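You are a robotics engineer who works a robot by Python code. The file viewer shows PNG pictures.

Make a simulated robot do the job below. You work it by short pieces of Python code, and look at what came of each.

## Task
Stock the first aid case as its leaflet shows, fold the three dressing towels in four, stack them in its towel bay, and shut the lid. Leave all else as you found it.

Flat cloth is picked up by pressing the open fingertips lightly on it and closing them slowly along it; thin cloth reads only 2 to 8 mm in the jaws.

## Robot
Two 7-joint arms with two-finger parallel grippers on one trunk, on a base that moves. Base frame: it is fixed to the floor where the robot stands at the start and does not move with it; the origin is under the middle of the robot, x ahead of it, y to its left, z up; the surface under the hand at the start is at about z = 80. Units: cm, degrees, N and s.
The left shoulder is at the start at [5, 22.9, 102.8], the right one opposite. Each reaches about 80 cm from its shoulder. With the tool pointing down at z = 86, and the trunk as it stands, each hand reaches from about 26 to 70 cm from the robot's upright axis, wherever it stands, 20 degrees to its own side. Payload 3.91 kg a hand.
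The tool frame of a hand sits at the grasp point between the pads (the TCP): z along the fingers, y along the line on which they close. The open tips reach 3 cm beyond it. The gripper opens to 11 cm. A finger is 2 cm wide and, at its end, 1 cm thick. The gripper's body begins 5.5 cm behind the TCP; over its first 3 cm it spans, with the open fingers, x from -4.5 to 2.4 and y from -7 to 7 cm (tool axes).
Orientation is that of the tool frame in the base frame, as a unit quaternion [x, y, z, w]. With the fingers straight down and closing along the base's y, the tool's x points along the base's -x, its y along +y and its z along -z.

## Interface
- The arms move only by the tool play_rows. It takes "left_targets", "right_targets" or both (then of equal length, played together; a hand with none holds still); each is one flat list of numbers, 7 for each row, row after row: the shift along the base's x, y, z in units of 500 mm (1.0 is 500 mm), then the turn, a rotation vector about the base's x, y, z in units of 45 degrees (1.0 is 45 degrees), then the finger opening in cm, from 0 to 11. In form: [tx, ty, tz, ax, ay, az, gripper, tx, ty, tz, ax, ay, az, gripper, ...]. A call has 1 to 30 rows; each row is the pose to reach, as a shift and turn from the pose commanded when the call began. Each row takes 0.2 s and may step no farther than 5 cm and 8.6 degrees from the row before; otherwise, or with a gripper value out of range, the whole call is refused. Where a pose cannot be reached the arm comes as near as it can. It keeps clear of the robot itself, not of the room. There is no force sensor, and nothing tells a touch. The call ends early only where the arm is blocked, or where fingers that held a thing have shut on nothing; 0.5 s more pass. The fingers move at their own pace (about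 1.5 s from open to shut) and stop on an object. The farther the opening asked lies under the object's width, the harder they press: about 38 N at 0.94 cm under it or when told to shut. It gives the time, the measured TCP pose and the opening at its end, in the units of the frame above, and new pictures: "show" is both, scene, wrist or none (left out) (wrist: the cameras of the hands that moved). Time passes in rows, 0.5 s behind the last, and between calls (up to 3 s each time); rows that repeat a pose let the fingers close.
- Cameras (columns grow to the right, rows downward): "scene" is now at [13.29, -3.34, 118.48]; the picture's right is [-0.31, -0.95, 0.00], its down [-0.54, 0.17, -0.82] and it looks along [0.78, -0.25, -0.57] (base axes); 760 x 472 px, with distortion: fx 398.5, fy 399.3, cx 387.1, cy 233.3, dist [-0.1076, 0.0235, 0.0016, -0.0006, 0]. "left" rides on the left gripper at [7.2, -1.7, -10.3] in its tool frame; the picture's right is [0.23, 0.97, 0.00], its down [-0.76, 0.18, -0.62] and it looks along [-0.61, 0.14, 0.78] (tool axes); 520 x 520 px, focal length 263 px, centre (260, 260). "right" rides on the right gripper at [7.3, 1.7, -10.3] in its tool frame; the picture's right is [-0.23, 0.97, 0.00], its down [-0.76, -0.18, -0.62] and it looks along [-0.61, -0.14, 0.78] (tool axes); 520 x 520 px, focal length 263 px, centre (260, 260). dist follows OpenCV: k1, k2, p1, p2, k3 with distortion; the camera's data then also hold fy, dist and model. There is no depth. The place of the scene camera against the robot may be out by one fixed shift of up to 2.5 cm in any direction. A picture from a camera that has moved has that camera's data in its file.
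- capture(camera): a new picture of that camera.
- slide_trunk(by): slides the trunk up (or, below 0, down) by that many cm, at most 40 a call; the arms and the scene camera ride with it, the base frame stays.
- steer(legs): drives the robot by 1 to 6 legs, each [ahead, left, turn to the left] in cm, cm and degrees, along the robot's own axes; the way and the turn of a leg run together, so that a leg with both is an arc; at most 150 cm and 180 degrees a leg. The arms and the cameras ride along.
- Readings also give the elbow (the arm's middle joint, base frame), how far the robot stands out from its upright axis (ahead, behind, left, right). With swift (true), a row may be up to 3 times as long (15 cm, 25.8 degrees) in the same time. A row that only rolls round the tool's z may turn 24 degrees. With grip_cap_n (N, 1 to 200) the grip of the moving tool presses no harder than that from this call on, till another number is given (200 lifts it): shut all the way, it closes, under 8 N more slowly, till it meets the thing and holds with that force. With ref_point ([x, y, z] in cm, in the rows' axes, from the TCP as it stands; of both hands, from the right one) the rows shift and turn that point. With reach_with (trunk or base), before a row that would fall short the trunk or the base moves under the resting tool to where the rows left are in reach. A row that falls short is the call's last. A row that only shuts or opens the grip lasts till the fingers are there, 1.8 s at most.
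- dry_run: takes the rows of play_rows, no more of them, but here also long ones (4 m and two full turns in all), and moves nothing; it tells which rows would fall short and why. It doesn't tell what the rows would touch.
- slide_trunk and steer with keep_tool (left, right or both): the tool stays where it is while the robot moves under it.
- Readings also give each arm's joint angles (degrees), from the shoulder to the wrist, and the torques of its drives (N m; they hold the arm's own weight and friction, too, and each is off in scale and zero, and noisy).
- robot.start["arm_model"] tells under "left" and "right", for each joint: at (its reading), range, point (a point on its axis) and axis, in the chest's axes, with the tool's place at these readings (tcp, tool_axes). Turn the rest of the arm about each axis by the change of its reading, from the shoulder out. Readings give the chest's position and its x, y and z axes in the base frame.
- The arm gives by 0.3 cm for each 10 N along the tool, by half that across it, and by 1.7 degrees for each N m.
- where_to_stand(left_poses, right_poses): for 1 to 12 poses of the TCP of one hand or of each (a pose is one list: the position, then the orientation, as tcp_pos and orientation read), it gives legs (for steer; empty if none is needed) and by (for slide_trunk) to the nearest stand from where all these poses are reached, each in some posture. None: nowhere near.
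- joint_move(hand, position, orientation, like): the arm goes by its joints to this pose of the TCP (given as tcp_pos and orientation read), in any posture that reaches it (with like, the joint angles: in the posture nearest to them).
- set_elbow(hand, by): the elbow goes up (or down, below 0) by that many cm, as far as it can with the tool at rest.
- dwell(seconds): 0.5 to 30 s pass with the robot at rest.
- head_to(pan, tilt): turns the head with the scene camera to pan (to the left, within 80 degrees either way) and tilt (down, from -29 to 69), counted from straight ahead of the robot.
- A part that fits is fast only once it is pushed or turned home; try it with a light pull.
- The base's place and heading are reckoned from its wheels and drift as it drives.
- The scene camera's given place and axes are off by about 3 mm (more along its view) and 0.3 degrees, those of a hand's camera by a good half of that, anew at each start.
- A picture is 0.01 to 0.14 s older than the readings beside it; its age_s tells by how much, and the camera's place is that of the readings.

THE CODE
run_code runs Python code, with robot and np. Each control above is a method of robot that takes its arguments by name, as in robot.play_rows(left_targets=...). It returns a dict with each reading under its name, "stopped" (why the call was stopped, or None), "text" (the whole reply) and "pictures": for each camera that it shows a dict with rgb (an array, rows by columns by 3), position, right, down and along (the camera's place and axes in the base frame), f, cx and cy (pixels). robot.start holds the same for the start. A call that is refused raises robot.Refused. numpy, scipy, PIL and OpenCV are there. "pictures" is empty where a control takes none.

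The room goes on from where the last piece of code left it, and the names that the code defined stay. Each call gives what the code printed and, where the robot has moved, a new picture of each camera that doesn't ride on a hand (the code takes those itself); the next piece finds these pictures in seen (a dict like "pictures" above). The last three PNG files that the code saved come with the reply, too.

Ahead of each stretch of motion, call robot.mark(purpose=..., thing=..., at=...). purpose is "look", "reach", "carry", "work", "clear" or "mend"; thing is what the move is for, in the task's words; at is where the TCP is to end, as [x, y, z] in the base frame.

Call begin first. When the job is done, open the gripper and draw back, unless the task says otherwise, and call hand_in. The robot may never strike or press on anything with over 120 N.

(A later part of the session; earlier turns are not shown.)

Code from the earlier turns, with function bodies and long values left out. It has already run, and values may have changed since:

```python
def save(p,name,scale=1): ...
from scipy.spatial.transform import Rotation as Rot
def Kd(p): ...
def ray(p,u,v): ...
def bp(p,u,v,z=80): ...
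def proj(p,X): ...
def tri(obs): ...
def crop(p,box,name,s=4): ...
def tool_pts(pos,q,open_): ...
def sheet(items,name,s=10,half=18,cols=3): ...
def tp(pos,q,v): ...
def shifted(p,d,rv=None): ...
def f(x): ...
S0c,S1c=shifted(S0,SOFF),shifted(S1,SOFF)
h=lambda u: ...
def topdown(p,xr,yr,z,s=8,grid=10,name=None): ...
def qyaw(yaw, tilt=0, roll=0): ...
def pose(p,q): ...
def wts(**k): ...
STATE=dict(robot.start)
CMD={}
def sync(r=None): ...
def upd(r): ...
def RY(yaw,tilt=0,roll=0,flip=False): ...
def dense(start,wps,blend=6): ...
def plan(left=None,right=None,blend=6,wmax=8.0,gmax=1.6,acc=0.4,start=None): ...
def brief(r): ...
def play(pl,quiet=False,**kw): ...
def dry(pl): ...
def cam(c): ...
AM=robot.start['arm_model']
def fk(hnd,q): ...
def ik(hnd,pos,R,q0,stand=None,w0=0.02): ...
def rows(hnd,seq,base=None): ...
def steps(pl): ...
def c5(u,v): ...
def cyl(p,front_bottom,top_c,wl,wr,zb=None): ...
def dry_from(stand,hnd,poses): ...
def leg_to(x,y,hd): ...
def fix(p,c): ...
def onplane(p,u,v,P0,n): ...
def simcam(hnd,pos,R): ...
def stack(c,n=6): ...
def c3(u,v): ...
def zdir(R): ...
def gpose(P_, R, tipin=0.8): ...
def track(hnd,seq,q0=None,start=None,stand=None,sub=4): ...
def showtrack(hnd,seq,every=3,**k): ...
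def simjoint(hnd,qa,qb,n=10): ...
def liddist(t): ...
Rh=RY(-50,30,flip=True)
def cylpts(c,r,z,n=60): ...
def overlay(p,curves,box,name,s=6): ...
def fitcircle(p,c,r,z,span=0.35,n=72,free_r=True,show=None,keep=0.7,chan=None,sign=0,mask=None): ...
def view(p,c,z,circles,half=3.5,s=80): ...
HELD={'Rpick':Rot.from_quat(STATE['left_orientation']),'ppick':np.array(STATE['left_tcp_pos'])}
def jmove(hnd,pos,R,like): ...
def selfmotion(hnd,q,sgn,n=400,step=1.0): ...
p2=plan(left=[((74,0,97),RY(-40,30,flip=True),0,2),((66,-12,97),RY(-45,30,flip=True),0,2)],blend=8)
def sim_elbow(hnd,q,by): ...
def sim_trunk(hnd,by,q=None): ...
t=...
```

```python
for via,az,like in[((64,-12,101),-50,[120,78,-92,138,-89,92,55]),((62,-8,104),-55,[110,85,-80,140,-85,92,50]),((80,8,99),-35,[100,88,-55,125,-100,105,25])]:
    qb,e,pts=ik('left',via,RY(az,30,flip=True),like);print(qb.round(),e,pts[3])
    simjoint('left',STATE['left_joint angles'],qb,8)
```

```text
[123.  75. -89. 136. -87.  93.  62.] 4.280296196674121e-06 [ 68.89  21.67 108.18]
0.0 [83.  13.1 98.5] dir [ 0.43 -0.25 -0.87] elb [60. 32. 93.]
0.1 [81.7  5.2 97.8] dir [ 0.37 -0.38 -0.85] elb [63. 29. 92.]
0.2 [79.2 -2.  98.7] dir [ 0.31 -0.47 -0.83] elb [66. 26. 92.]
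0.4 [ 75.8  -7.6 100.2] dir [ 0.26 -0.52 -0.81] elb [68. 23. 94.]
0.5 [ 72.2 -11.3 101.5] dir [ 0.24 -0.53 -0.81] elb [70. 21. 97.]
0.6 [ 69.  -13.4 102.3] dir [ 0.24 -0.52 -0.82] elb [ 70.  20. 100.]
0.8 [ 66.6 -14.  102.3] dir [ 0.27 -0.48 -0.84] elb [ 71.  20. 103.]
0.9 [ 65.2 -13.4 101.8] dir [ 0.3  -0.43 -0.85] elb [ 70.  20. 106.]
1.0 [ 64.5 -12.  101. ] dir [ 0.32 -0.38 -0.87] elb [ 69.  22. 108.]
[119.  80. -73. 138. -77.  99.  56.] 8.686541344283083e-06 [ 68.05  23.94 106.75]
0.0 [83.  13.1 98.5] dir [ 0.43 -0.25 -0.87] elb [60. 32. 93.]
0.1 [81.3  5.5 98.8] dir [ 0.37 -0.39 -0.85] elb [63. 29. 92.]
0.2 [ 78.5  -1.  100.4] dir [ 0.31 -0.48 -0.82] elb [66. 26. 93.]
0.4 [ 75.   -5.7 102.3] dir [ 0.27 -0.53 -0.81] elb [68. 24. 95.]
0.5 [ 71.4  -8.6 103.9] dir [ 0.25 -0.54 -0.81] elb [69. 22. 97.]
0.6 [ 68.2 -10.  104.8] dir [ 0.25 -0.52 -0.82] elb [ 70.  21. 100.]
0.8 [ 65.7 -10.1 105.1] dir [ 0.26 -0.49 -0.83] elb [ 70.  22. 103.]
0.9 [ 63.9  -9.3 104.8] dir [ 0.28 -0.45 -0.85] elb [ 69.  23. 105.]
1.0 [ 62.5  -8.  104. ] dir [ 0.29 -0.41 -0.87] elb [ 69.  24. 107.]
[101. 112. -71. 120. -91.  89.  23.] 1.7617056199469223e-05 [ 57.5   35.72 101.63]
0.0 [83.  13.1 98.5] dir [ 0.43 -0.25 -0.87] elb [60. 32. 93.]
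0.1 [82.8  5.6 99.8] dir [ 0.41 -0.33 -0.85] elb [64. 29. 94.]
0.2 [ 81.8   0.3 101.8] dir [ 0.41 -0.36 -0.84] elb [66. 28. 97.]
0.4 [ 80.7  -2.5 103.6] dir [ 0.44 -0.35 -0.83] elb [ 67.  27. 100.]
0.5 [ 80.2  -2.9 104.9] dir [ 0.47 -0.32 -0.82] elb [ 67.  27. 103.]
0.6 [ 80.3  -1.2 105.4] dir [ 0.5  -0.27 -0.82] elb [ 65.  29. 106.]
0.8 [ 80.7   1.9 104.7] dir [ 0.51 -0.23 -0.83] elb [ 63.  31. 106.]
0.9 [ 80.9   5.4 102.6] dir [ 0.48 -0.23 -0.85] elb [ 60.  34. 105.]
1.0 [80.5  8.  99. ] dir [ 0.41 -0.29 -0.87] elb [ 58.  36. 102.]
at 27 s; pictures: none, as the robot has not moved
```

```python
A=np.array([66.5,-3,98]);RA=RY(-46,30,flip=True)
pA=plan(left=[(A,RA,0)]);tA=showtrack('left',pA['left'],every=2);print(dry(pA));qA=tA[-1][0]
for via,az,like in[((64,-9,99),-48,[125,85,-97,140,-88,92,55]),((63,-16,99),-48,[122,70,-97,135,-90,87,65])]:
    qb,e,pts=ik('left',via,RY(az,30,flip=True),like);print(qb.round(),e,pts[3])
    simjoint('left',qA,qb,8)
for sgn in(-1,1):
    o=selfmotion('left',qA,sgn,n=150,step=2);print('  ',sgn,[(int(a[0]),int(a[1]),int(b[2])) for a,b in o[::8]])
```

```text
0 tcp [82. 12. 98.] q [ -34.   65.   79.  117. -104.  108.   17.] elb [60. 32. 93.] err 0.0
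2 tcp [76.  6. 98.] q [-33.  66.  76. 129. -98. 108.  27.] elb [61. 32. 94.] err 0.0
4 tcp [70.  1. 98.] q [-32.  73.  73. 139. -92. 105.  40.] elb [63. 31. 96.] err 0.0
6 tcp [66. -3. 98.] q [-32.  81.  70. 144. -89.  99.  50.] elb [ 65.  30. 100.] err 0.01
every row is in reach
[127.  83. -95. 141. -88.  92.  61.] 4.407615877352773e-06 [ 67.57  24.91 106.3 ]
0.0 [66.5 -3.  98. ] dir [ 0.35 -0.36 -0.87] elb [ 65.  30. 100.]
0.1 [65.8 -4.6 97.8] dir [ 0.31 -0.4  -0.86] elb [66. 28. 99.]
0.2 [65.  -6.2 97.8] dir [ 0.28 -0.42 -0.86] elb [67. 27. 99.]
0.4 [64.3 -7.5 97.9] dir [ 0.26 -0.43 -0.86] elb [ 68.  26. 100.]
0.5 [63.8 -8.5 98.2] dir [ 0.26 -0.44 -0.86] elb [ 68.  25. 101.]
0.6 [63.5 -9.2 98.4] dir [ 0.27 -0.43 -0.86] elb [ 69.  24. 102.]
0.8 [63.6 -9.5 98.6] dir [ 0.29 -0.41 -0.87] elb [ 69.  24. 104.]
0.9 [63.9 -9.4 98.8] dir [ 0.31 -0.39 -0.87] elb [ 68.  24. 105.]
1.0 [64.5 -9.  99. ] dir [ 0.33 -0.37 -0.87] elb [ 68.  25. 106.]
[123.  67. -96. 134. -92.  88.  70.] 4.042577677343096e-06 [ 69.84  17.59 110.38]
0.0 [66.5 -3.  98. ] dir [ 0.35 -0.36 -0.87] elb [ 65.  30. 100.]
0.1 [66.2 -4.7 97.4] dir [ 0.28 -0.41 -0.86] elb [65. 29. 98.]
0.2 [65.5 -6.9 97. ] dir [ 0.22 -0.46 -0.86] elb [67. 27. 97.]
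0.4 [64.5 -9.5 97. ] dir [ 0.17 -0.5  -0.85] elb [68. 24. 97.]
0.5 [ 63.2 -12.   97.2] dir [ 0.13 -0.51 -0.85] elb [69. 22. 98.]
0.6 [ 62.1 -14.1  97.6] dir [ 0.13 -0.5  -0.86] elb [ 70.  20. 100.]
0.8 [ 61.5 -15.6  97.9] dir [ 0.16 -0.47 -0.87] elb [ 71.  18. 103.]
0.9 [ 61.9 -16.3  98.4] dir [ 0.23 -0.43 -0.87] elb [ 71.  17. 106.]
1.0 [ 63.5 -16.   99. ] dir [ 0.33 -0.37 -0.87] elb [ 70.  18. 110.]
   -1 [(-32, 80, 99), (-20, 80, 99), (-9, 78, 97), (2, 75, 96), (13, 71, 94)]
   1 [(-32, 80, 99), (-44, 81, 100), (-55, 81, 101)]
at 27 s; pictures: scene
```

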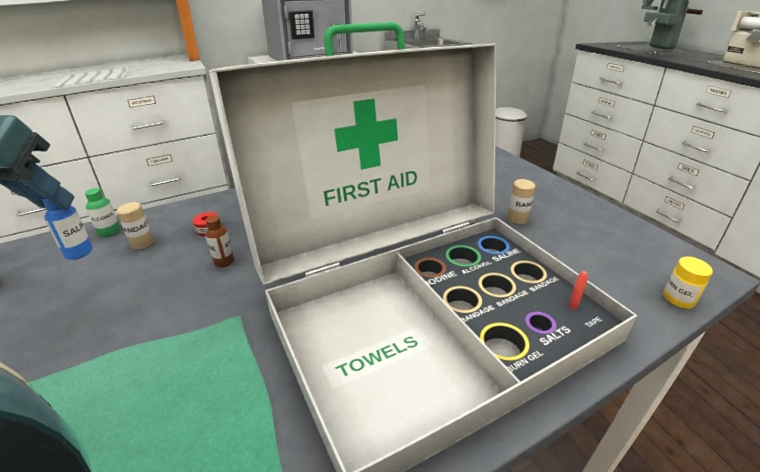

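```python
A=np.array([66.5,-3.5,100.5]);RA=RY(-47,30,flip=True)
pA=plan(left=[(A,RA,0)]);tA=showtrack('left',pA['left'],every=3);d=dry(pA);print(d);assert d.startswith('every')
play(pA)
via=(63,-14,100.5);Rv=RY(-48,30,flip=True)
qb,e,pts=ik('left',via,Rv,[124,72,-94,135,-88,90,62]);print(qb.round(),e,pts[3])
simjoint('left',STATE['left_joint angles'],qb,6)
try: jmove('left',via,Rv,qb)
except robot.Refused as e: print(e)
```

```text
0 tcp [82. 12. 99.] q [ -34.   65.   79.  117. -104.  109.   17.] elb [60. 32. 93.] err 0.01
3 tcp [ 73.   3. 100.] q [-32.  72.  76. 133. -93. 108.  34.] elb [62. 31. 96.] err 0.0
6 tcp [ 66.  -4. 100.] q [-31.  85.  73. 141. -84. 100.  50.] elb [ 66.  29. 102.] err 0.01
every row is in reach
rows 7
t=28.4 stopped=None
 left: [66.49, -3.55, 100.44] err [-0.01 -0.05 -0.06] rot 0.3 open 2.14 J [-33.2, 85.2, 74.2, 140.6, -84.0, 100.4, 50.4] elb [65.6, 28.8, 101.89]
 right: [25.35, -48.7, 104.55] err [ 0.04 -0.02 -0.01] rot 0.1 open 10.99 J [-22.7, 137.5, 38.8, 102.7, -46.5, 86.2, -142.9] elb [-3.5, -39.91, 124.13]
 base [19.82, -0.9, -51.2] chest [20.29, -0.92, 102.79]
[125.  70. -93. 135. -89.  91.  68.] 3.937049750596404e-06 [ 69.42  19.33 109.88]
0.0 [ 66.5  -3.4 100.4] dir [ 0.34 -0.36 -0.87] elb [ 66.  29. 102.]
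0.2 [66.4 -4.8 99.5] dir [ 0.28 -0.41 -0.87] elb [ 66.  28. 100.]
0.3 [65.6 -7.2 99. ] dir [ 0.21 -0.46 -0.86] elb [67. 26. 99.]
0.5 [ 64.3 -10.1  99. ] dir [ 0.17 -0.49 -0.86] elb [69. 23. 99.]
0.7 [ 62.9 -12.6  99.3] dir [ 0.16 -0.48 -0.86] elb [ 70.  21. 102.]
0.8 [ 62.4 -14.   99.8] dir [ 0.22 -0.44 -0.87] elb [ 71.  19. 105.]
1.0 [ 63.5 -14.  100.5] dir [ 0.33 -0.37 -0.87] elb [ 70.  19. 110.]
it found no way there; nothing moved
at 28 s; pictures: scene
```

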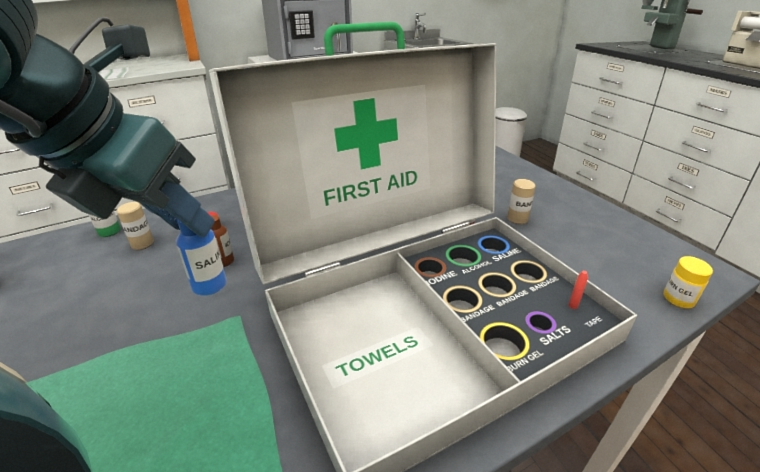

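```python
qA=np.array(STATE['left_joint angles'])
for sgn in(-1,1):
    o=selfmotion('left',qA,sgn,n=200,step=2);print('  ',sgn,[(int(a[0]),int(a[1]),int(a[5]),round(b[2],1)) for a,b in o[::6]+[o[-1]]])
for by in(-3,-5,-7):
    q2,eb=sim_elbow('left',qA,by);print('by',by,q2.round(),eb.round(1))
    for w in([((65,-12,97),RY(-48,30,flip=True),0),((64,-24,96),Rh,0),((67,-41,96),Rh,0)],):
        pB=plan(left=w,blend=8)
        t=showtrack('left',pB['left'],q0=q2,every=2);print(liddist(t))
```

```text
-1 [(-33, 85, 100, np.float64(101.9)), (-24, 84, 101, np.float64(101.6)), (-15, 84, 102, np.float64(101.3)), (-7, 83, 103, np.float64(100.8)), (1, 82, 104, np.float64(100.3)), (10, 81, 106, np.float64(99.5)), (18, 78, 109, np.float64(98.4)), (26, 74, 114, np.float64(96.8)), (26, 74, 114, np.float64(96.8))]
   1 [(-33, 85, 100, np.float64(101.9)), (-41, 85, 99, np.float64(102.2)), (-50, 85, 98, np.float64(102.5)), (-59, 85, 98, np.float64(102.8)), (-64, 85, 97, np.float64(103.0))]
by -3 [ 16.  80.  29. 141. -86. 109.  51.] [67.  26.5 98.8]
0 tcp [ 66.  -5. 100.] q [ 16.  87.  22. 141. -87.  99.  54.] elb [ 67.  27. 102.] err 0.0
2 tcp [ 65. -13.  97.] q [ -8. 120.  26. 138. -86.  64.  66.] elb [ 65.  23. 118.] err 0.0
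4 tcp [ 64. -22.  96.] q [-26. 138.  36. 126. -85.  53.  72.] elb [ 64.  13. 123.] err 0.0
6 tcp [ 65. -31.  96.] q [-42. 147.  48. 109. -85.  56.  70.] elb [ 65.   5. 122.] err 0.0
8 tcp [ 67. -39.  96.] q [-65. 147.  73.  94. -97.  67.  63.] elb [ 69.  -0. 114.] err 1.88
9 tcp [ 67. -41.  96.] q [-65. 147.  72.  92. -96.  64.  62.] elb [ 69.  -0. 114.] err 3.34
[21.5 20.  19.2 18.8 18.3 17.9 16.4 12.8 11.  10.7]
by -5 [ 27.  74.  20. 141. -88. 115.  51.] [67.9 24.4 96.8]
0 tcp [ 66.  -5. 100.] q [ 32.  81.   9. 141. -89. 106.  54.] elb [ 68.  25. 100.] err 0.01
2 tcp [ 65. -13.  97.] q [  59.   61.  -27.  138. -104.  113.   61.] elb [71. 15. 96.] err 0.0
4 tcp [ 64. -22.  96.] q [  66.   45.  -40.  126. -117.  115.   60.] elb [71.  6. 95.] err 0.0
6 tcp [ 65. -31.  96.] q [  72.   33.  -48.  109. -126.  110.   56.] elb [70. -1. 96.] err 0.0
8 tcp [ 67. -39.  96.] q [  77.   22.  -53.   89. -131.  103.   49.] elb [67. -6. 97.] err 0.02
9 tcp [ 67. -41.  96.] q [  79.   19.  -54.   83. -132.  101.   47.] elb [67. -8. 98.] err 0.01
[21.5 19.8 17.2 14.5 12.  10.   8.6  7.9  8.   8.5]
by -7 [ 27.  74.  20. 141. -88. 115.  51.] [67.9 24.4 96.8]
0 tcp [ 66.  -5. 100.] q [ 32.  81.   9. 141. -89. 106.  54.] elb [ 68.  25. 100.] err 0.01
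2 tcp [ 65. -13.  97.] q [  59.   61.  -27.  138. -104.  113.   61.] elb [71. 15. 96.] err 0.0
4 tcp [ 64. -22.  96.] q [  66.   45.  -40.  126. -117.  115.   60.] elb [71.  6. 95.] err 0.0
6 tcp [ 65. -31.  96.] q [  72.   33.  -48.  109. -126.  110.   56.] elb [70. -1. 96.] err 0.0
8 tcp [ 67. -39.  96.] q [  77.   22.  -53.   89. -131.  103.   49.] elb [67. -6. 97.] err 0.02
9 tcp [ 67. -41.  96.] q [  79.   19.  -54.   83. -132.  101.   47.] elb [67. -8. 98.] err 0.01
[21.5 19.8 17.2 14.5 12.  10.   8.6  7.9  8.   8.5]
at 28 s; pictures: none, as the robot has not moved
```

```python
r=robot.set_elbow(hand='left',by=-5);upd(r);brief(r);print(r['text'].split('\n')[0])
qA=np.array(STATE['left_joint angles'])
for B in[(66,-6,100),(65.5,-8,100),(65,-10,100),(65,-13,100),(66,-8,102)]:
    pB=plan(left=[(B,RY(-48,30,flip=True),0,2)]);t=track('left',pB['left']);q=t[-1][0]
    q2,eb=sim_elbow('left',q,111-t[-1][1][3][2]);print(B,q.round(),t[-1][1][3].round(),'-> up',q2.round(),eb.round())
```

```text
t=30.5 stopped=None
 left: [66.5, -3.53, 100.49] err [ 0.   -0.03 -0.01] rot 0.3 open 2.14 J [26.1, 74.6, 20.9, 140.7, -88.3, 114.3, 51.3] elb [67.9, 24.4, 96.91]
 right: [25.35, -48.7, 104.58] err [ 0.04 -0.02  0.02] rot 0.1 open 10.99 J [-22.7, 137.5, 38.8, 102.8, -46.6, 86.1, -142.9] elb [-3.49, -39.89, 124.19]
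 base [19.82, -0.9, -51.2] chest [20.27, -0.92, 102.91]
clock: 30.5
(66, -6, 100) [ 40.  86.  -2. 141. -87.  99.  54.] [ 67.  27. 103.] -> up [ 170.   90. -133.  141.  -86.   95.   54.] [ 66.  28. 104.]
(65.5, -8, 100) [ 71.  81. -33. 140. -89. 102.  58.] [ 69.  24. 103.] -> up [ 170.   83. -136.  140.  -85.   89.   57.] [ 67.  27. 108.]
(65, -10, 100) [ 61.  67. -21. 139. -95. 114.  60.] [71. 18. 98.] -> up [ 166.   76. -136.  139.  -85.   84.   60.] [ 67.  26. 111.]
(65, -13, 100) [  68.   61.  -30.  135. -100.  115.   62.] [72. 14. 99.] -> up [ 142.   73. -113.  135.  -88.   85.   64.] [ 69.  22. 111.]
(66, -8, 102) [ 16. 110.  15. 137. -77.  77.  53.] [ 63.  29. 114.] -> up [  6. 103.  28. 137. -80.  85.  55.] [ 65.  28. 111.]
at 30 s; pictures: scene
```

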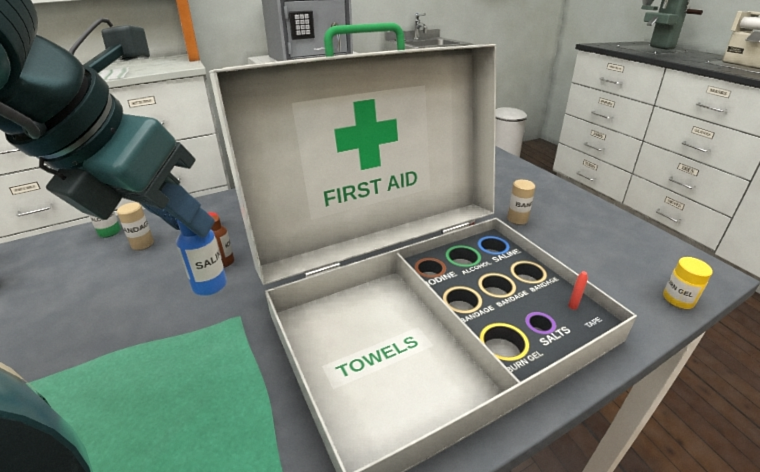

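```python
capT=HELD['Rpick'].inv().apply(np.array([91.24,12.5,88.0])-HELD['ppick']);print(capT)
def hover_for(hole,ztop,R,capT): return np.array([hole[0],hole[1],ztop])-R.apply(capT)
Rh=RY(-48,30,flip=True)
for B,az in[((65,-14,96.5),-44),((65,-14,98),-48),((66,-14,96.5),-40)]:
    pB=plan(left=[(B,RY(az,30,flip=True),0,3)]);t=track('left',pB['left']);print(B,[tuple(a[0][:2].round()) for a in t],t[-1][1][3].round())
    p3=plan(left=[((64,-24,96),Rh,0),((69.5,-43.4,96),Rh,0)],start={'left':list(pB['left'][-1])})
    print(dry({'left':pB['left']+p3['left']}))
```

```text
[0.25 0.05 2.09]
(65, -14, 96.5) [(np.float64(29.0), np.float64(79.0)), (np.float64(54.0), np.float64(81.0)), (np.float64(58.0), np.float64(70.0)), (np.float64(61.0), np.float64(63.0)), (np.float64(62.0), np.float64(60.0))] [71. 14. 97.]
left hand would fall short: row 11, 12, 13 (row 11: joint 1, 2 at its end (1 is at the shoulder); short by 1.0 cm and 0.0 degrees; another posture of the arm reaches the last pose; with reach_with the robot looks for a place from which the rows are in reach)
(65, -14, 98) [(np.float64(29.0), np.float64(79.0)), (np.float64(56.0), np.float64(81.0)), (np.float64(60.0), np.float64(70.0)), (np.float64(63.0), np.float64(64.0)), (np.float64(64.0), np.float64(61.0))] [71. 14. 97.]
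left hand would fall short: row 11, 12, 13 (row 11: joint 1, 2 at its end (1 is at the shoulder); short by 0.9 cm and 0.0 degrees; another posture of the arm reaches the last pose; with reach_with the robot looks for a place from which the rows are in reach)
(66, -14, 96.5) [(np.float64(29.0), np.float64(79.0)), (np.float64(57.0), np.float64(81.0)), (np.float64(60.0), np.float64(71.0)), (np.float64(62.0), np.float64(64.0)), (np.float64(63.0), np.float64(61.0))] [71. 14. 97.]
left hand would fall short: row 11, 12, 13 (row 11: joint 1, 2 at its end (1 is at the shoulder); short by 0.9 cm and 0.0 degrees; another posture of the arm reaches the last pose; with reach_with the robot looks for a place from which the rows are in reach)
at 30 s; pictures: scene
```

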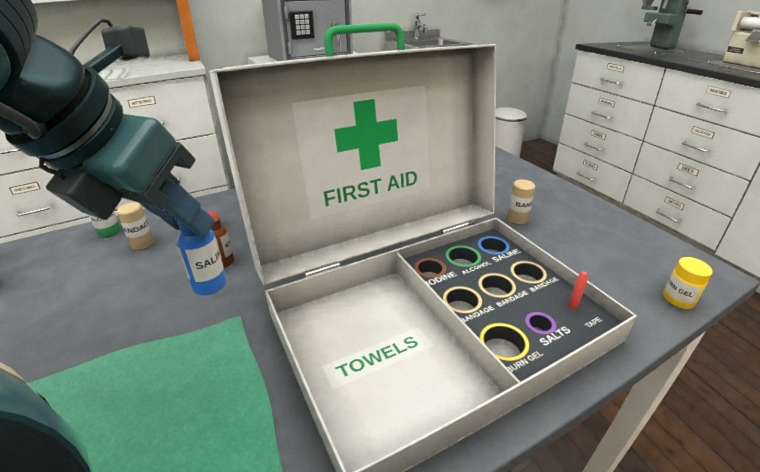

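```python
import itertools
res=[]
for dx,dy,dz,az,roll in itertools.product((0,2.5),(-1,-4),(-6,-3,0),(-62,-47,-32),(0,)):
    B1=CMD['left'][0]+[dx,dy,dz]
    w=[(B1,RY(az,30,roll,flip=True),0,3),((66,-16,96),RY(az*.5-24,30,flip=True),0,3),((65,-26,96),Rh,0),((69.5,-43.4,96),Rh,0)]
    p3=plan(left=w,blend=3);d=dry(p3);t=track('left',p3['left'])
    print(dx,dy,dz,az,d[:14],t[-1][0][:2].round(),round(min(a[1][3][2] for a in t)))
```

```text
0 -1 -6 -62 every row is i [80. 15.] 90
0 -1 -6 -47 left hand woul [80. 16.] 93
0 -1 -6 -32 left hand woul [82. 17.] 96
0 -1 -3 -62 every row is i [80. 15.] 93
0 -1 -3 -47 every row is i [80. 16.] 95
0 -1 -3 -32 left hand woul [84. 18.] 97
0 -1 0 -62 left hand woul [80. 16.] 94
0 -1 0 -47 left hand woul [81. 16.] 95
0 -1 0 -32 left hand woul [-64. 147.] 99
0 -4 -6 -62 every row is i [80. 15.] 92
0 -4 -6 -47 left hand woul [80. 16.] 94
0 -4 -6 -32 every row is i [82. 17.] 96
0 -4 -3 -62 every row is i [80. 15.] 94
0 -4 -3 -47 every row is i [81. 16.] 95
0 -4 -3 -32 left hand woul [83. 17.] 97
0 -4 0 -62 every row is i [81. 16.] 95
0 -4 0 -47 left hand woul [84. 18.] 97
0 -4 0 -32 left hand woul [-66. 146.] 100
2.5 -1 -6 -62 every row is i [80. 15.] 89
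2.5 -1 -6 -47 every row is i [80. 16.] 92
2.5 -1 -6 -32 every row is i [82. 17.] 95
2.5 -1 -3 -62 every row is i [80. 15.] 92
2.5 -1 -3 -47 every row is i [80. 16.] 94
2.5 -1 -3 -32 left hand woul [82. 17.] 96
2.5 -1 0 -62 every row is i [80. 15.] 94
2.5 -1 0 -47 every row is i [80. 16.] 95
2.5 -1 0 -32 left hand woul [-65. 146.] 98
2.5 -4 -6 -62 every row is i [80. 15.] 92
2.5 -4 -6 -47 every row is i [80. 16.] 94
2.5 -4 -6 -32 every row is i [82. 17.] 96
2.5 -4 -3 -62 every row is i [80. 15.] 94
2.5 -4 -3 -47 every row is i [80. 16.] 95
2.5 -4 -3 -32 left hand woul [82. 17.] 96
2.5 -4 0 -62 every row is i [80. 16.] 94
2.5 -4 0 -47 left hand woul [80. 16.] 95
2.5 -4 0 -32 left hand woul [-66. 146.] 100
at 30 s; pictures: scene
```

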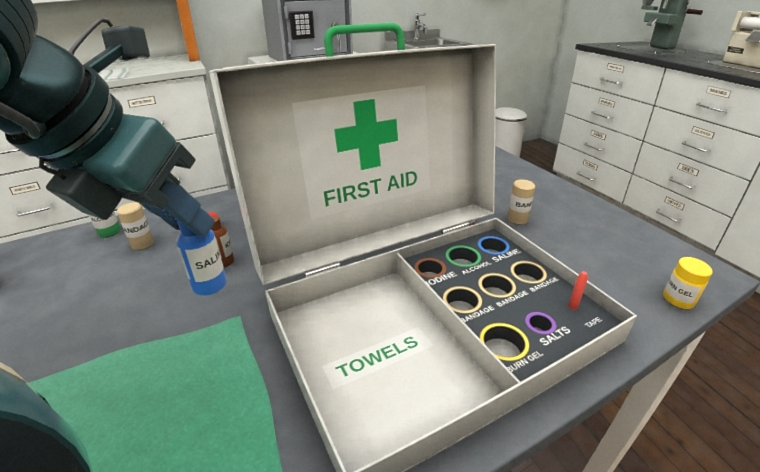

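```python
B1=CMD['left'][0]+[1,-4,-3.7]
pB=plan(left=[(B1,RY(-58,30,flip=True),0,3),((65.5,-17,97.3),RY(-54,30,flip=True),0,3)],blend=3)
p3=plan(left=[((65,-26,96),Rh,0),((69.5,-43.4,96),Rh,0)],start={'left':list(pB['left'][-1])})
d=dry({'left':pB['left']+p3['left']});print(d);assert d.startswith('every')
play(pB)
q=np.array(STATE['left_joint angles'])
for zz in(108,110,112):
    q2,eb=sim_elbow('left',q,zz-STATE['left_elbow'][2]);print(zz,q2.round(),eb.round())
```

```text
every row is in reach
rows 7
t=32.5 stopped=None
 left: [65.49, -17.05, 97.27] err [-0.01 -0.05 -0.03] rot 0.3 open 2.14 J [-14.7, 127.3, 27.8, 131.5, -83.2, 55.3, 59.6] elb [64.19, 19.39, 121.29]
 right: [25.35, -48.69, 104.56] err [ 0.04 -0.01  0.  ] rot 0.1 open 10.99 J [-22.7, 137.5, 38.8, 102.9, -46.6, 86.1, -142.9] elb [-3.49, -39.89, 124.19]
 base [19.82, -0.9, -51.2] chest [20.28, -0.91, 102.91]
108 [-66. 111.  88. 131. -96.  85.  60.] [ 71.  18. 108.]
110 [-55. 111.  76. 131. -94.  81.  60.] [ 70.  19. 110.]
112 [-44. 113.  64. 131. -92.  76.  60.] [ 69.  19. 112.]
at 33 s; pictures: scene
```

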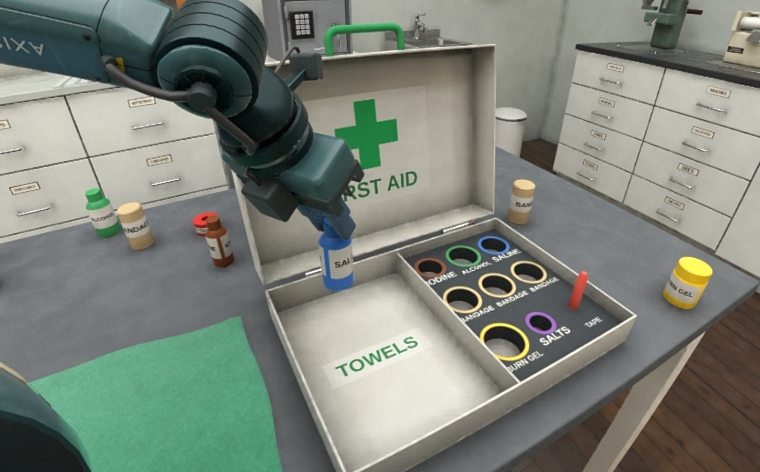

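```python
def fixstand(x,y,hd,z=102.8): return (x,y,hd,z)
def sim_steer(hnd,stand,q=None):
    q=np.array(STATE[hnd+'_joint angles'] if q is None else q);s0=np.array([*STATE['chest position'][:2],STATE['robot x, y, heading'][2],STATE['chest position'][2]])
    for k in np.linspace(0,1,21)[1:]:
        t=track(hnd,[tuple(CMD[hnd])],q0=q,stand=tuple(s0+(np.array(stand)-s0)*k));q=t[-1][0]
    return q,t[-1][1][3],t[-1][2]
def sim_cycle(stand,q,start):
    F=lambda az,tl=30:RY(az,tl,flip=True)
    cur=start
    V1=lambda z=99:((67,-6,z),F(-50),0)
    legs=[('salH',[((65,-28,97),F(-50),0),((69.5,-43.4,96),F(-50),0),((69.5,-43.4,90),F(-50),0)]),
      ('alc',[((69.5,-43.4,97),F(-50),0),((64,-22,99),F(-50),0),V1(),((86,12,98),F(-15),0),((105,15,96),F(5),0),((105,15,90),F(5),0)]),
      ('iodH',[((103,15,99),F(5),0),((84,10,99),F(-15),0),V1(),((64,-22,99),F(-50),0),((68.6,-31.7,96),F(-50),0),((68.6,-31.7,90),F(-50),0)]),
      ('iod',[((68.6,-31.7,97),F(-50),0),((64,-20,99),F(-50),0),V1(),((80,4,97),F(-50),0),((86,-4,95),F(-50),0),((86,-4,90),F(-50),0)]),
      ('salts',[((86,-2,98),F(-50),0),((101,35,95),F(25),0),((101,35,88),F(25),0)]),
      ('saltsH',[((99,34,98),F(25),0),((80,10,99),F(-20),0),V1(),((58,-26,99),F(-62),0),((53.7,-38.7,96),F(-70),0),((53.7,-38.7,89),F(-70),0)])]
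    for n,w in legs:
        p_=plan(left=w,start={'left':cur});t=track('left',p_['left'],q0=q,stand=stand);q=t[-1][0];cur=list(p_['left'][-1])
        Q=np.array([a[0] for a in t]);print(f"  {n:7s} end q",q.round(),'maxerr',round(max(a[2] for a in t),2),'J2 range',Q[:,1].min().round(),Q[:,1].max().round(),'J4max',Q[:,3].max().round(),'elb zmin',round(min(a[1][3][2] for a in t)),'lid',liddist(t).min())
for stand in[(20,3,-80,102.8),(19.7,6,-80,102.8),(20,2,-72,102.8)]:
    q,eb,e=sim_steer('left',stand);print(stand,q.round(),eb.round(),round(e,2))
    sim_cycle(stand,q,list(CMD['left']))
```

```text
(20, 3, -80, 102.8) [ 56. 127. -38. 144. -84.  69.  56.] [ 66.  20. 114.] 0.0
  salH    end q [-41. 130.  27.  97. -92.  53.  70.] maxerr 0.01 J2 range 101.0 130.0 J4max 142.0 elb zmin 109 lid 10.8
  alc     end q [ -62.   58.   99.   65. -130.   84.   19.] maxerr 0.87 J2 range 37.0 130.0 J4max 143.0 elb zmin 92 lid 11.1
  iodH    end q [ -66.   95.   72.  123. -113.   83.   68.] maxerr 0.98 J2 range 39.0 95.0 J4max 143.0 elb zmin 92 lid 6.6
  iod     end q [ -53.   44.   90.  114. -108.   94.    3.] maxerr 1.27 J2 range 40.0 96.0 J4max 144.0 elb zmin 90 lid 6.7
  salts   end q [ -59.   51.  120.   50. -149.   83.    8.] maxerr 0.01 J2 range 43.0 54.0 J4max 113.0 elb zmin 91 lid 12.9
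  saltsH  end q [ -66.  120.   68.  123. -110.   73.   76.] maxerr 1.54 J2 range 35.0 120.0 J4max 143.0 elb zmin 92 lid 5.0
(19.7, 6, -80, 102.8) [ 48. 121. -31. 140. -87.  71.  60.] [ 68.  20. 114.] 0.0
  salH    end q [-46. 134.  30.  90. -88.  52.  67.] maxerr 0.01 J2 range 105.0 134.0 J4max 138.0 elb zmin 111 lid 11.7
  alc     end q [ -62.   60.   96.   66. -129.   84.   23.] maxerr 0.12 J2 range 41.0 134.0 J4max 144.0 elb zmin 92 lid 11.5
  iodH    end q [ -66.  100.   70.  117. -112.   80.   68.] maxerr 0.02 J2 range 44.0 101.0 J4max 144.0 elb zmin 93 lid 7.0
  iod     end q [ -51.   48.   86.  113. -109.   93.    7.] maxerr 0.16 J2 range 44.0 101.0 J4max 144.0 elb zmin 90 lid 7.2
  salts   end q [ -59.   50.  113.   56. -145.   84.   15.] maxerr 0.01 J2 range 46.0 53.0 J4max 112.0 elb zmin 91 lid 12.9
  saltsH  end q [ -66.  124.   66.  116. -109.   71.   73.] maxerr 0.68 J2 range 38.0 124.0 J4max 144.0 elb zmin 92 lid 6.6
(20, 2, -72, 102.8) [ 43. 113. -22. 141. -87.  74.  60.] [ 69.  19. 113.] 0.0
  salH    end q [-48. 141.  33.  92. -87.  50.  68.] maxerr 0.01 J2 range 106.0 141.0 J4max 139.0 elb zmin 111 lid 12.4
  alc     end q [  87.  115.  -82.   66. -105.   69.   30.] maxerr 0.52 J2 range 96.0 142.0 J4max 143.0 elb zmin 102 lid 12.9
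  iodH    end q [  70.   71.  -59.  118. -118.   91.   64.] maxerr 0.34 J2 range 70.0 140.0 J4max 144.0 elb zmin 100 lid 6.1
  iod     end q [ 94. 125. -85. 114. -94.  69.  11.] maxerr 0.41 J2 range 70.0 139.0 J4max 144.0 elb zmin 100 lid 6.2
  salts   end q [  94.  127.  -85.   55. -110.   68.   26.] maxerr 0.02 J2 range 125.0 135.0 J4max 113.0 elb zmin 102 lid 12.9
  saltsH  end q [  70.   47.  -61.  118. -124.   96.   62.] maxerr 1.09 J2 range 47.0 147.0 J4max 143.0 elb zmin 96 lid 3.9
at 33 s; pictures: none, as the robot has not moved
```

```python
qn=np.array(STATE['left_joint angles']);F=lambda az,tl=30:RY(az,tl,flip=True)
qb,e,pts=ik('left',(64,-20,99),F(-50),[122,62,-97,130,-92,86,65]);print(qb.round(),pts[3]);simjoint('left',qn,qb,8)
print('retrace options')
for B,az in[((70,3,97),-45),((74,8,97),-35),((70,3,103),-45),((70,0,97),-20),((72,2,103),-20),((76,6,106),-30)]:
    for sp in(4.6,1.5):
        p_=plan(left=[((66,-6,(97.3+B[2])/2),F((az-54)/2),0,sp),(B,F(az),0,sp)]);t=track('left',p_['left'])
        print(B,az,sp,[tuple(int(v) for v in a[0][:2]) for a in t[::max(1,len(t)//6)]],t[-1][0].round(),t[-1][1][3].round())
```

```text
[121.  60. -98. 127. -94.  85.  68.] [ 70.29  14.36 111.4 ]
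0.0 [ 65.6 -17.   97.3] dir [ 0.29 -0.4  -0.87] elb [ 64.  19. 121.]
0.1 [ 70.3 -12.3  98.9] dir [ 0.35 -0.41 -0.84] elb [ 63.  25. 118.]
0.2 [72.6 -9.1 98.6] dir [ 0.34 -0.44 -0.83] elb [ 63.  29. 114.]
0.4 [72.9 -8.6 97.3] dir [ 0.29 -0.48 -0.83] elb [ 64.  30. 109.]
0.5 [ 71.8 -10.4  96.1] dir [ 0.21 -0.53 -0.82] elb [ 66.  29. 105.]
0.6 [ 69.6 -13.5  95.7] dir [ 0.14 -0.54 -0.83] elb [ 68.  26. 103.]
0.8 [ 67.1 -16.7  96.2] dir [ 0.11 -0.52 -0.85] elb [ 70.  21. 103.]
0.9 [ 65.1 -19.   97.3] dir [ 0.17 -0.46 -0.87] elb [ 71.  17. 106.]
1.0 [ 64.5 -20.   99. ] dir [ 0.32 -0.38 -0.87] elb [ 71.  14. 111.]
retrace options
(70, 3, 97) -45 4.6 [(-10, 123), (2, 113), (40, 97), (52, 116), (58, 125), (61, 128)] [ 62. 129. -46. 140. -77.  62.  28.] [ 51.  37. 113.]
(70, 3, 97) -45 1.5 [(-13, 125), (-5, 119), (4, 111), (26, 97), (52, 106), (57, 116), (61, 123), (64, 126)] [ 64. 127. -47. 140. -78.  65.  29.] [ 52.  37. 112.]
(74, 8, 97) -35 4.6 [(-10, 123), (0, 116), (18, 104), (49, 108), (56, 119), (61, 126), (63, 130), (65, 132)] [ 65. 132. -53. 134. -79.  63.  27.] [ 49.  38. 112.]
(74, 8, 97) -35 1.5 [(-13, 126), (-2, 117), (16, 105), (48, 109), (55, 120), (60, 127), (64, 132)] [ 64. 133. -53. 134. -79.  63.  27.] [ 49.  38. 113.]
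(70, 3, 103) -45 4.6 [(-9, 123), (3, 113), (26, 97), (56, 109), (64, 118), (66, 121)] [ 67. 121. -35. 134. -70.  79.  29.] [ 54.  37. 110.]
(70, 3, 103) -45 1.5 [(-12, 125), (-5, 120), (3, 113), (16, 104), (45, 99), (55, 110), (61, 116), (65, 120)] [ 66. 122. -34. 134. -70.  78.  29.] [ 54.  37. 111.]
(70, 0, 97) -20 4.6 [(-10, 124), (0, 117), (15, 109), (35, 107), (42, 113), (44, 116)] [ 44. 116. -25. 143. -90.  78.  72.] [ 58.  33. 113.]
(70, 0, 97) -20 1.5 [(-13, 126), (-7, 122), (0, 117), (10, 111), (25, 106), (38, 110), (43, 115)] [ 44. 116. -25. 143. -90.  77.  72.] [ 58.  33. 114.]
(72, 2, 103) -20 4.6 [(-9, 124), (1, 118), (17, 110), (38, 104), (49, 110), (52, 113)] [ 52. 114. -21. 134. -82.  89.  61.] [ 58.  34. 112.]
(72, 2, 103) -20 1.5 [(-13, 126), (-6, 122), (2, 117), (11, 112), (23, 107), (38, 104), (47, 108), (51, 112)] [ 52. 114. -21. 134. -82.  89.  61.] [ 58.  34. 112.]
(76, 6, 106) -30 4.6 [(-10, 124), (0, 118), (13, 110), (34, 99), (55, 105), (60, 112), (63, 115), (63, 116)] [ 64. 117. -31. 122. -78.  88.  36.] [ 56.  36. 110.]
(76, 6, 106) -30 1.5 [(-12, 126), (-1, 119), (12, 110), (34, 99), (55, 106), (60, 112), (63, 116)] [ 64. 117. -31. 122. -77.  88.  36.] [ 56.  36. 110.]
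at 33 s; pictures: none, as the robot has not moved
```

```python
robot.mark(purpose="mend", thing="arm posture, saline bottle in hand", at=[71,1,100])
p_=plan(left=[((66.5,-7,98.5),F(-30),0,3),((71,1,100),F(-22),0,3)]);t=track('left',p_['left']);print([tuple(int(v) for v in a[0][:2]) for a in t]);print(dry(p_))
play(p_)
q=np.array(STATE['left_joint angles'])
for zz in(104,102,100,98):
    q2,eb=sim_elbow('left',q,zz-STATE['left_elbow'][2]);print(zz,q2.round(),eb.round())
```

```text
[(-11, 125), (-5, 123), (1, 120), (9, 117), (21, 111), (37, 110), (46, 114), (49, 116)]
every row is in reach
rows 8
t=34.5 stopped=None
 left: [71.04, 0.99, 99.98] err [ 0.04 -0.01 -0.02] rot 0.4 open 2.14 J [50.1, 117.0, -25.0, 138.4, -84.2, 80.6, 62.9] elb [57.51, 34.09, 112.81]
 right: [25.34, -48.71, 104.55] err [ 0.03 -0.03 -0.01] rot 0.1 open 10.99 J [-22.8, 137.5, 38.8, 102.8, -46.6, 86.1, -142.9] elb [-3.49, -39.9, 124.1]
 base [19.82, -0.9, -51.2] chest [20.27, -0.92, 102.91]
104 [ 91. 101. -55. 138. -91. 101.  64.] [ 63.  32. 104.]
102 [116.  99. -79. 138. -93. 106.  64.] [ 64.  31. 102.]
100 [ 148.   99. -108.  138.  -95.  111.   63.] [ 65.  30. 100.]
98 [ 168.  101. -126.  138.  -96.  115.   63.] [65. 29. 98.]
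at 35 s; pictures: scene
```

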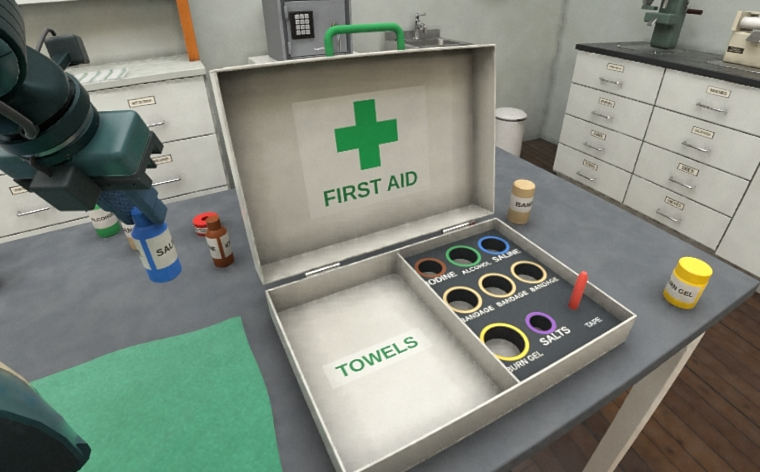

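```python
r=robot.set_elbow(hand='left',by=-11.3);upd(r);brief(r)
Rh=F(-48)
Hv=hover_for((70.3,-44.2),94.0,Rh,capT)+np.array([-2.4,2.7,0]);print(Hv)
p2=plan(left=[((65.5,-9,99.5),F(-40),0),((63,-25,98),Rh,0),(Hv,Rh,0)],blend=10)
t=showtrack('left',p2['left'],every=2);print(liddist(t));print(dry(p2))
```

```text
t=36.6 stopped=None
 left: [71.03, 0.98, 99.93] err [ 0.03 -0.02 -0.07] rot 0.2 open 2.14 J [111.2, 98.6, -73.7, 138.2, -92.5, 105.8, 64.0] elb [63.69, 30.99, 102.31]
 right: [25.34, -48.71, 104.55] err [ 0.03 -0.03 -0.01] rot 0.2 open 10.99 J [-22.9, 137.3, 39.2, 102.6, -46.7, 86.5, -142.8] elb [-3.51, -39.99, 123.9]
 base [19.82, -0.9, -51.2] chest [20.28, -0.93, 102.72]
[ 67.1  -40.53  95.69]
0 tcp [ 70.  -1. 100.] q [111.  95. -74. 139. -92. 105.  65.] elb [ 65.  30. 103.] err 0.02
2 tcp [66. -9. 99.] q [109.  81. -76. 139. -91.  99.  69.] elb [ 69.  24. 105.] err 0.0
4 tcp [ 64. -17.  99.] q [106.  64. -79. 132. -97.  96.  73.] elb [ 71.  15. 107.] err 0.0
6 tcp [ 64. -26.  98.] q [ 103.   49.  -83.  118. -103.   92.   71.] elb [ 72.   7. 108.] err 0.0
8 tcp [ 66. -35.  97.] q [ 101.   36.  -85.  100. -107.   87.   66.] elb [ 70.  -0. 108.] err 0.0
10 tcp [ 67. -41.  96.] q [  99.   27.  -86.   84. -109.   84.   60.] elb [ 68.  -5. 107.] err 0.01
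[21.1 20.8 20.3 18.9 16.9 14.7 12.6 10.8  9.5  9.1  9.2]
every row is in reach
at 37 s; pictures: scene
```

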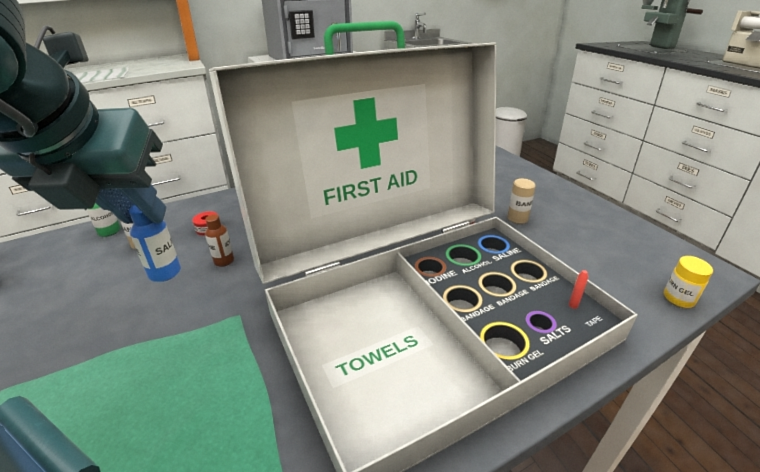

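```python
_,_,pts,axs=fk('left',AM['left']['at']);pts=pts+[0,0,102.83]
def ring(c,ax,r,n=40):
    ax=np.array(ax)/np.linalg.norm(ax);a=np.cross(ax,[1,.3,.2]);a/=np.linalg.norm(a);b=np.cross(ax,a);t=np.linspace(0,2*np.pi,n)
    return c+r*(np.outer(np.cos(t),a)+np.outer(np.sin(t),b))
fa=pts[5]-pts[3]
overlay(S1c,[ring(pts[3]+axs[3]*k,axs[3],5.5) for k in(-5,5)]+[ring(pts[3]+fa*k,fa,4) for k in(.5,.8)],(0,0,620,330),'a.png',2)
```

```text
at 37 s; pictures: a.png
```

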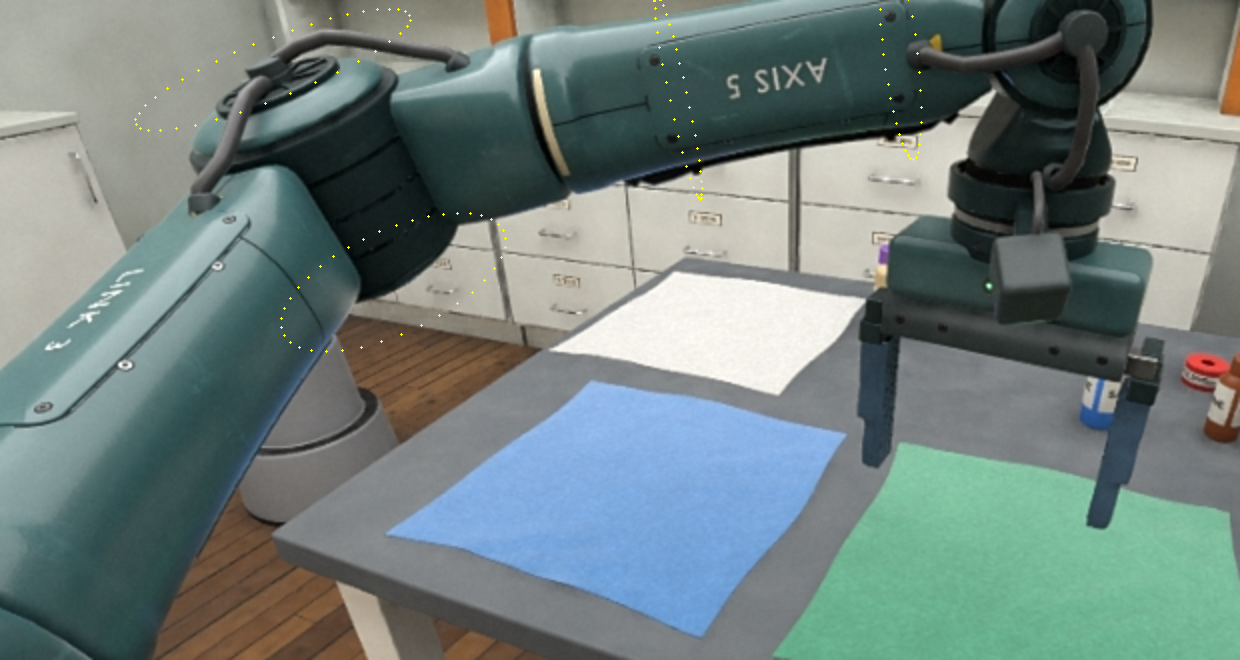

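```python
robot.mark(purpose="carry", thing="saline bottle", at=list(hover_for((70.3,-44.2),88.4,Rh,capT)))
play(p2)
L9=stack('left',3);save(L9,'l.png',2);S9=stack('scene',3);crop(S9,(380,150,600,330),'b.png',5)
topdown(L9,(56,78),(-52,-28),82.7,s=40,grid=2,name='a.png')
```

```text
rows 11
t=39.4 stopped=None
 left: [67.07, -40.56, 95.66] err [-0.03 -0.03 -0.03] rot 0.3 open 2.14 J [100.8, 27.0, -88.8, 83.8, -107.2, 82.1, 60.7] elb [68.41, -4.72, 108.11]
 right: [25.34, -48.7, 104.54] err [ 0.03 -0.02 -0.02] rot 0.2 open 10.99 J [-22.9, 137.3, 39.2, 102.7, -46.7, 86.5, -142.8] elb [-3.51, -39.99, 123.9]
 base [19.82, -0.9, -51.2] chest [20.28, -0.93, 102.75]
at 39 s; pictures: scene, l.png, b.png, a.png
```

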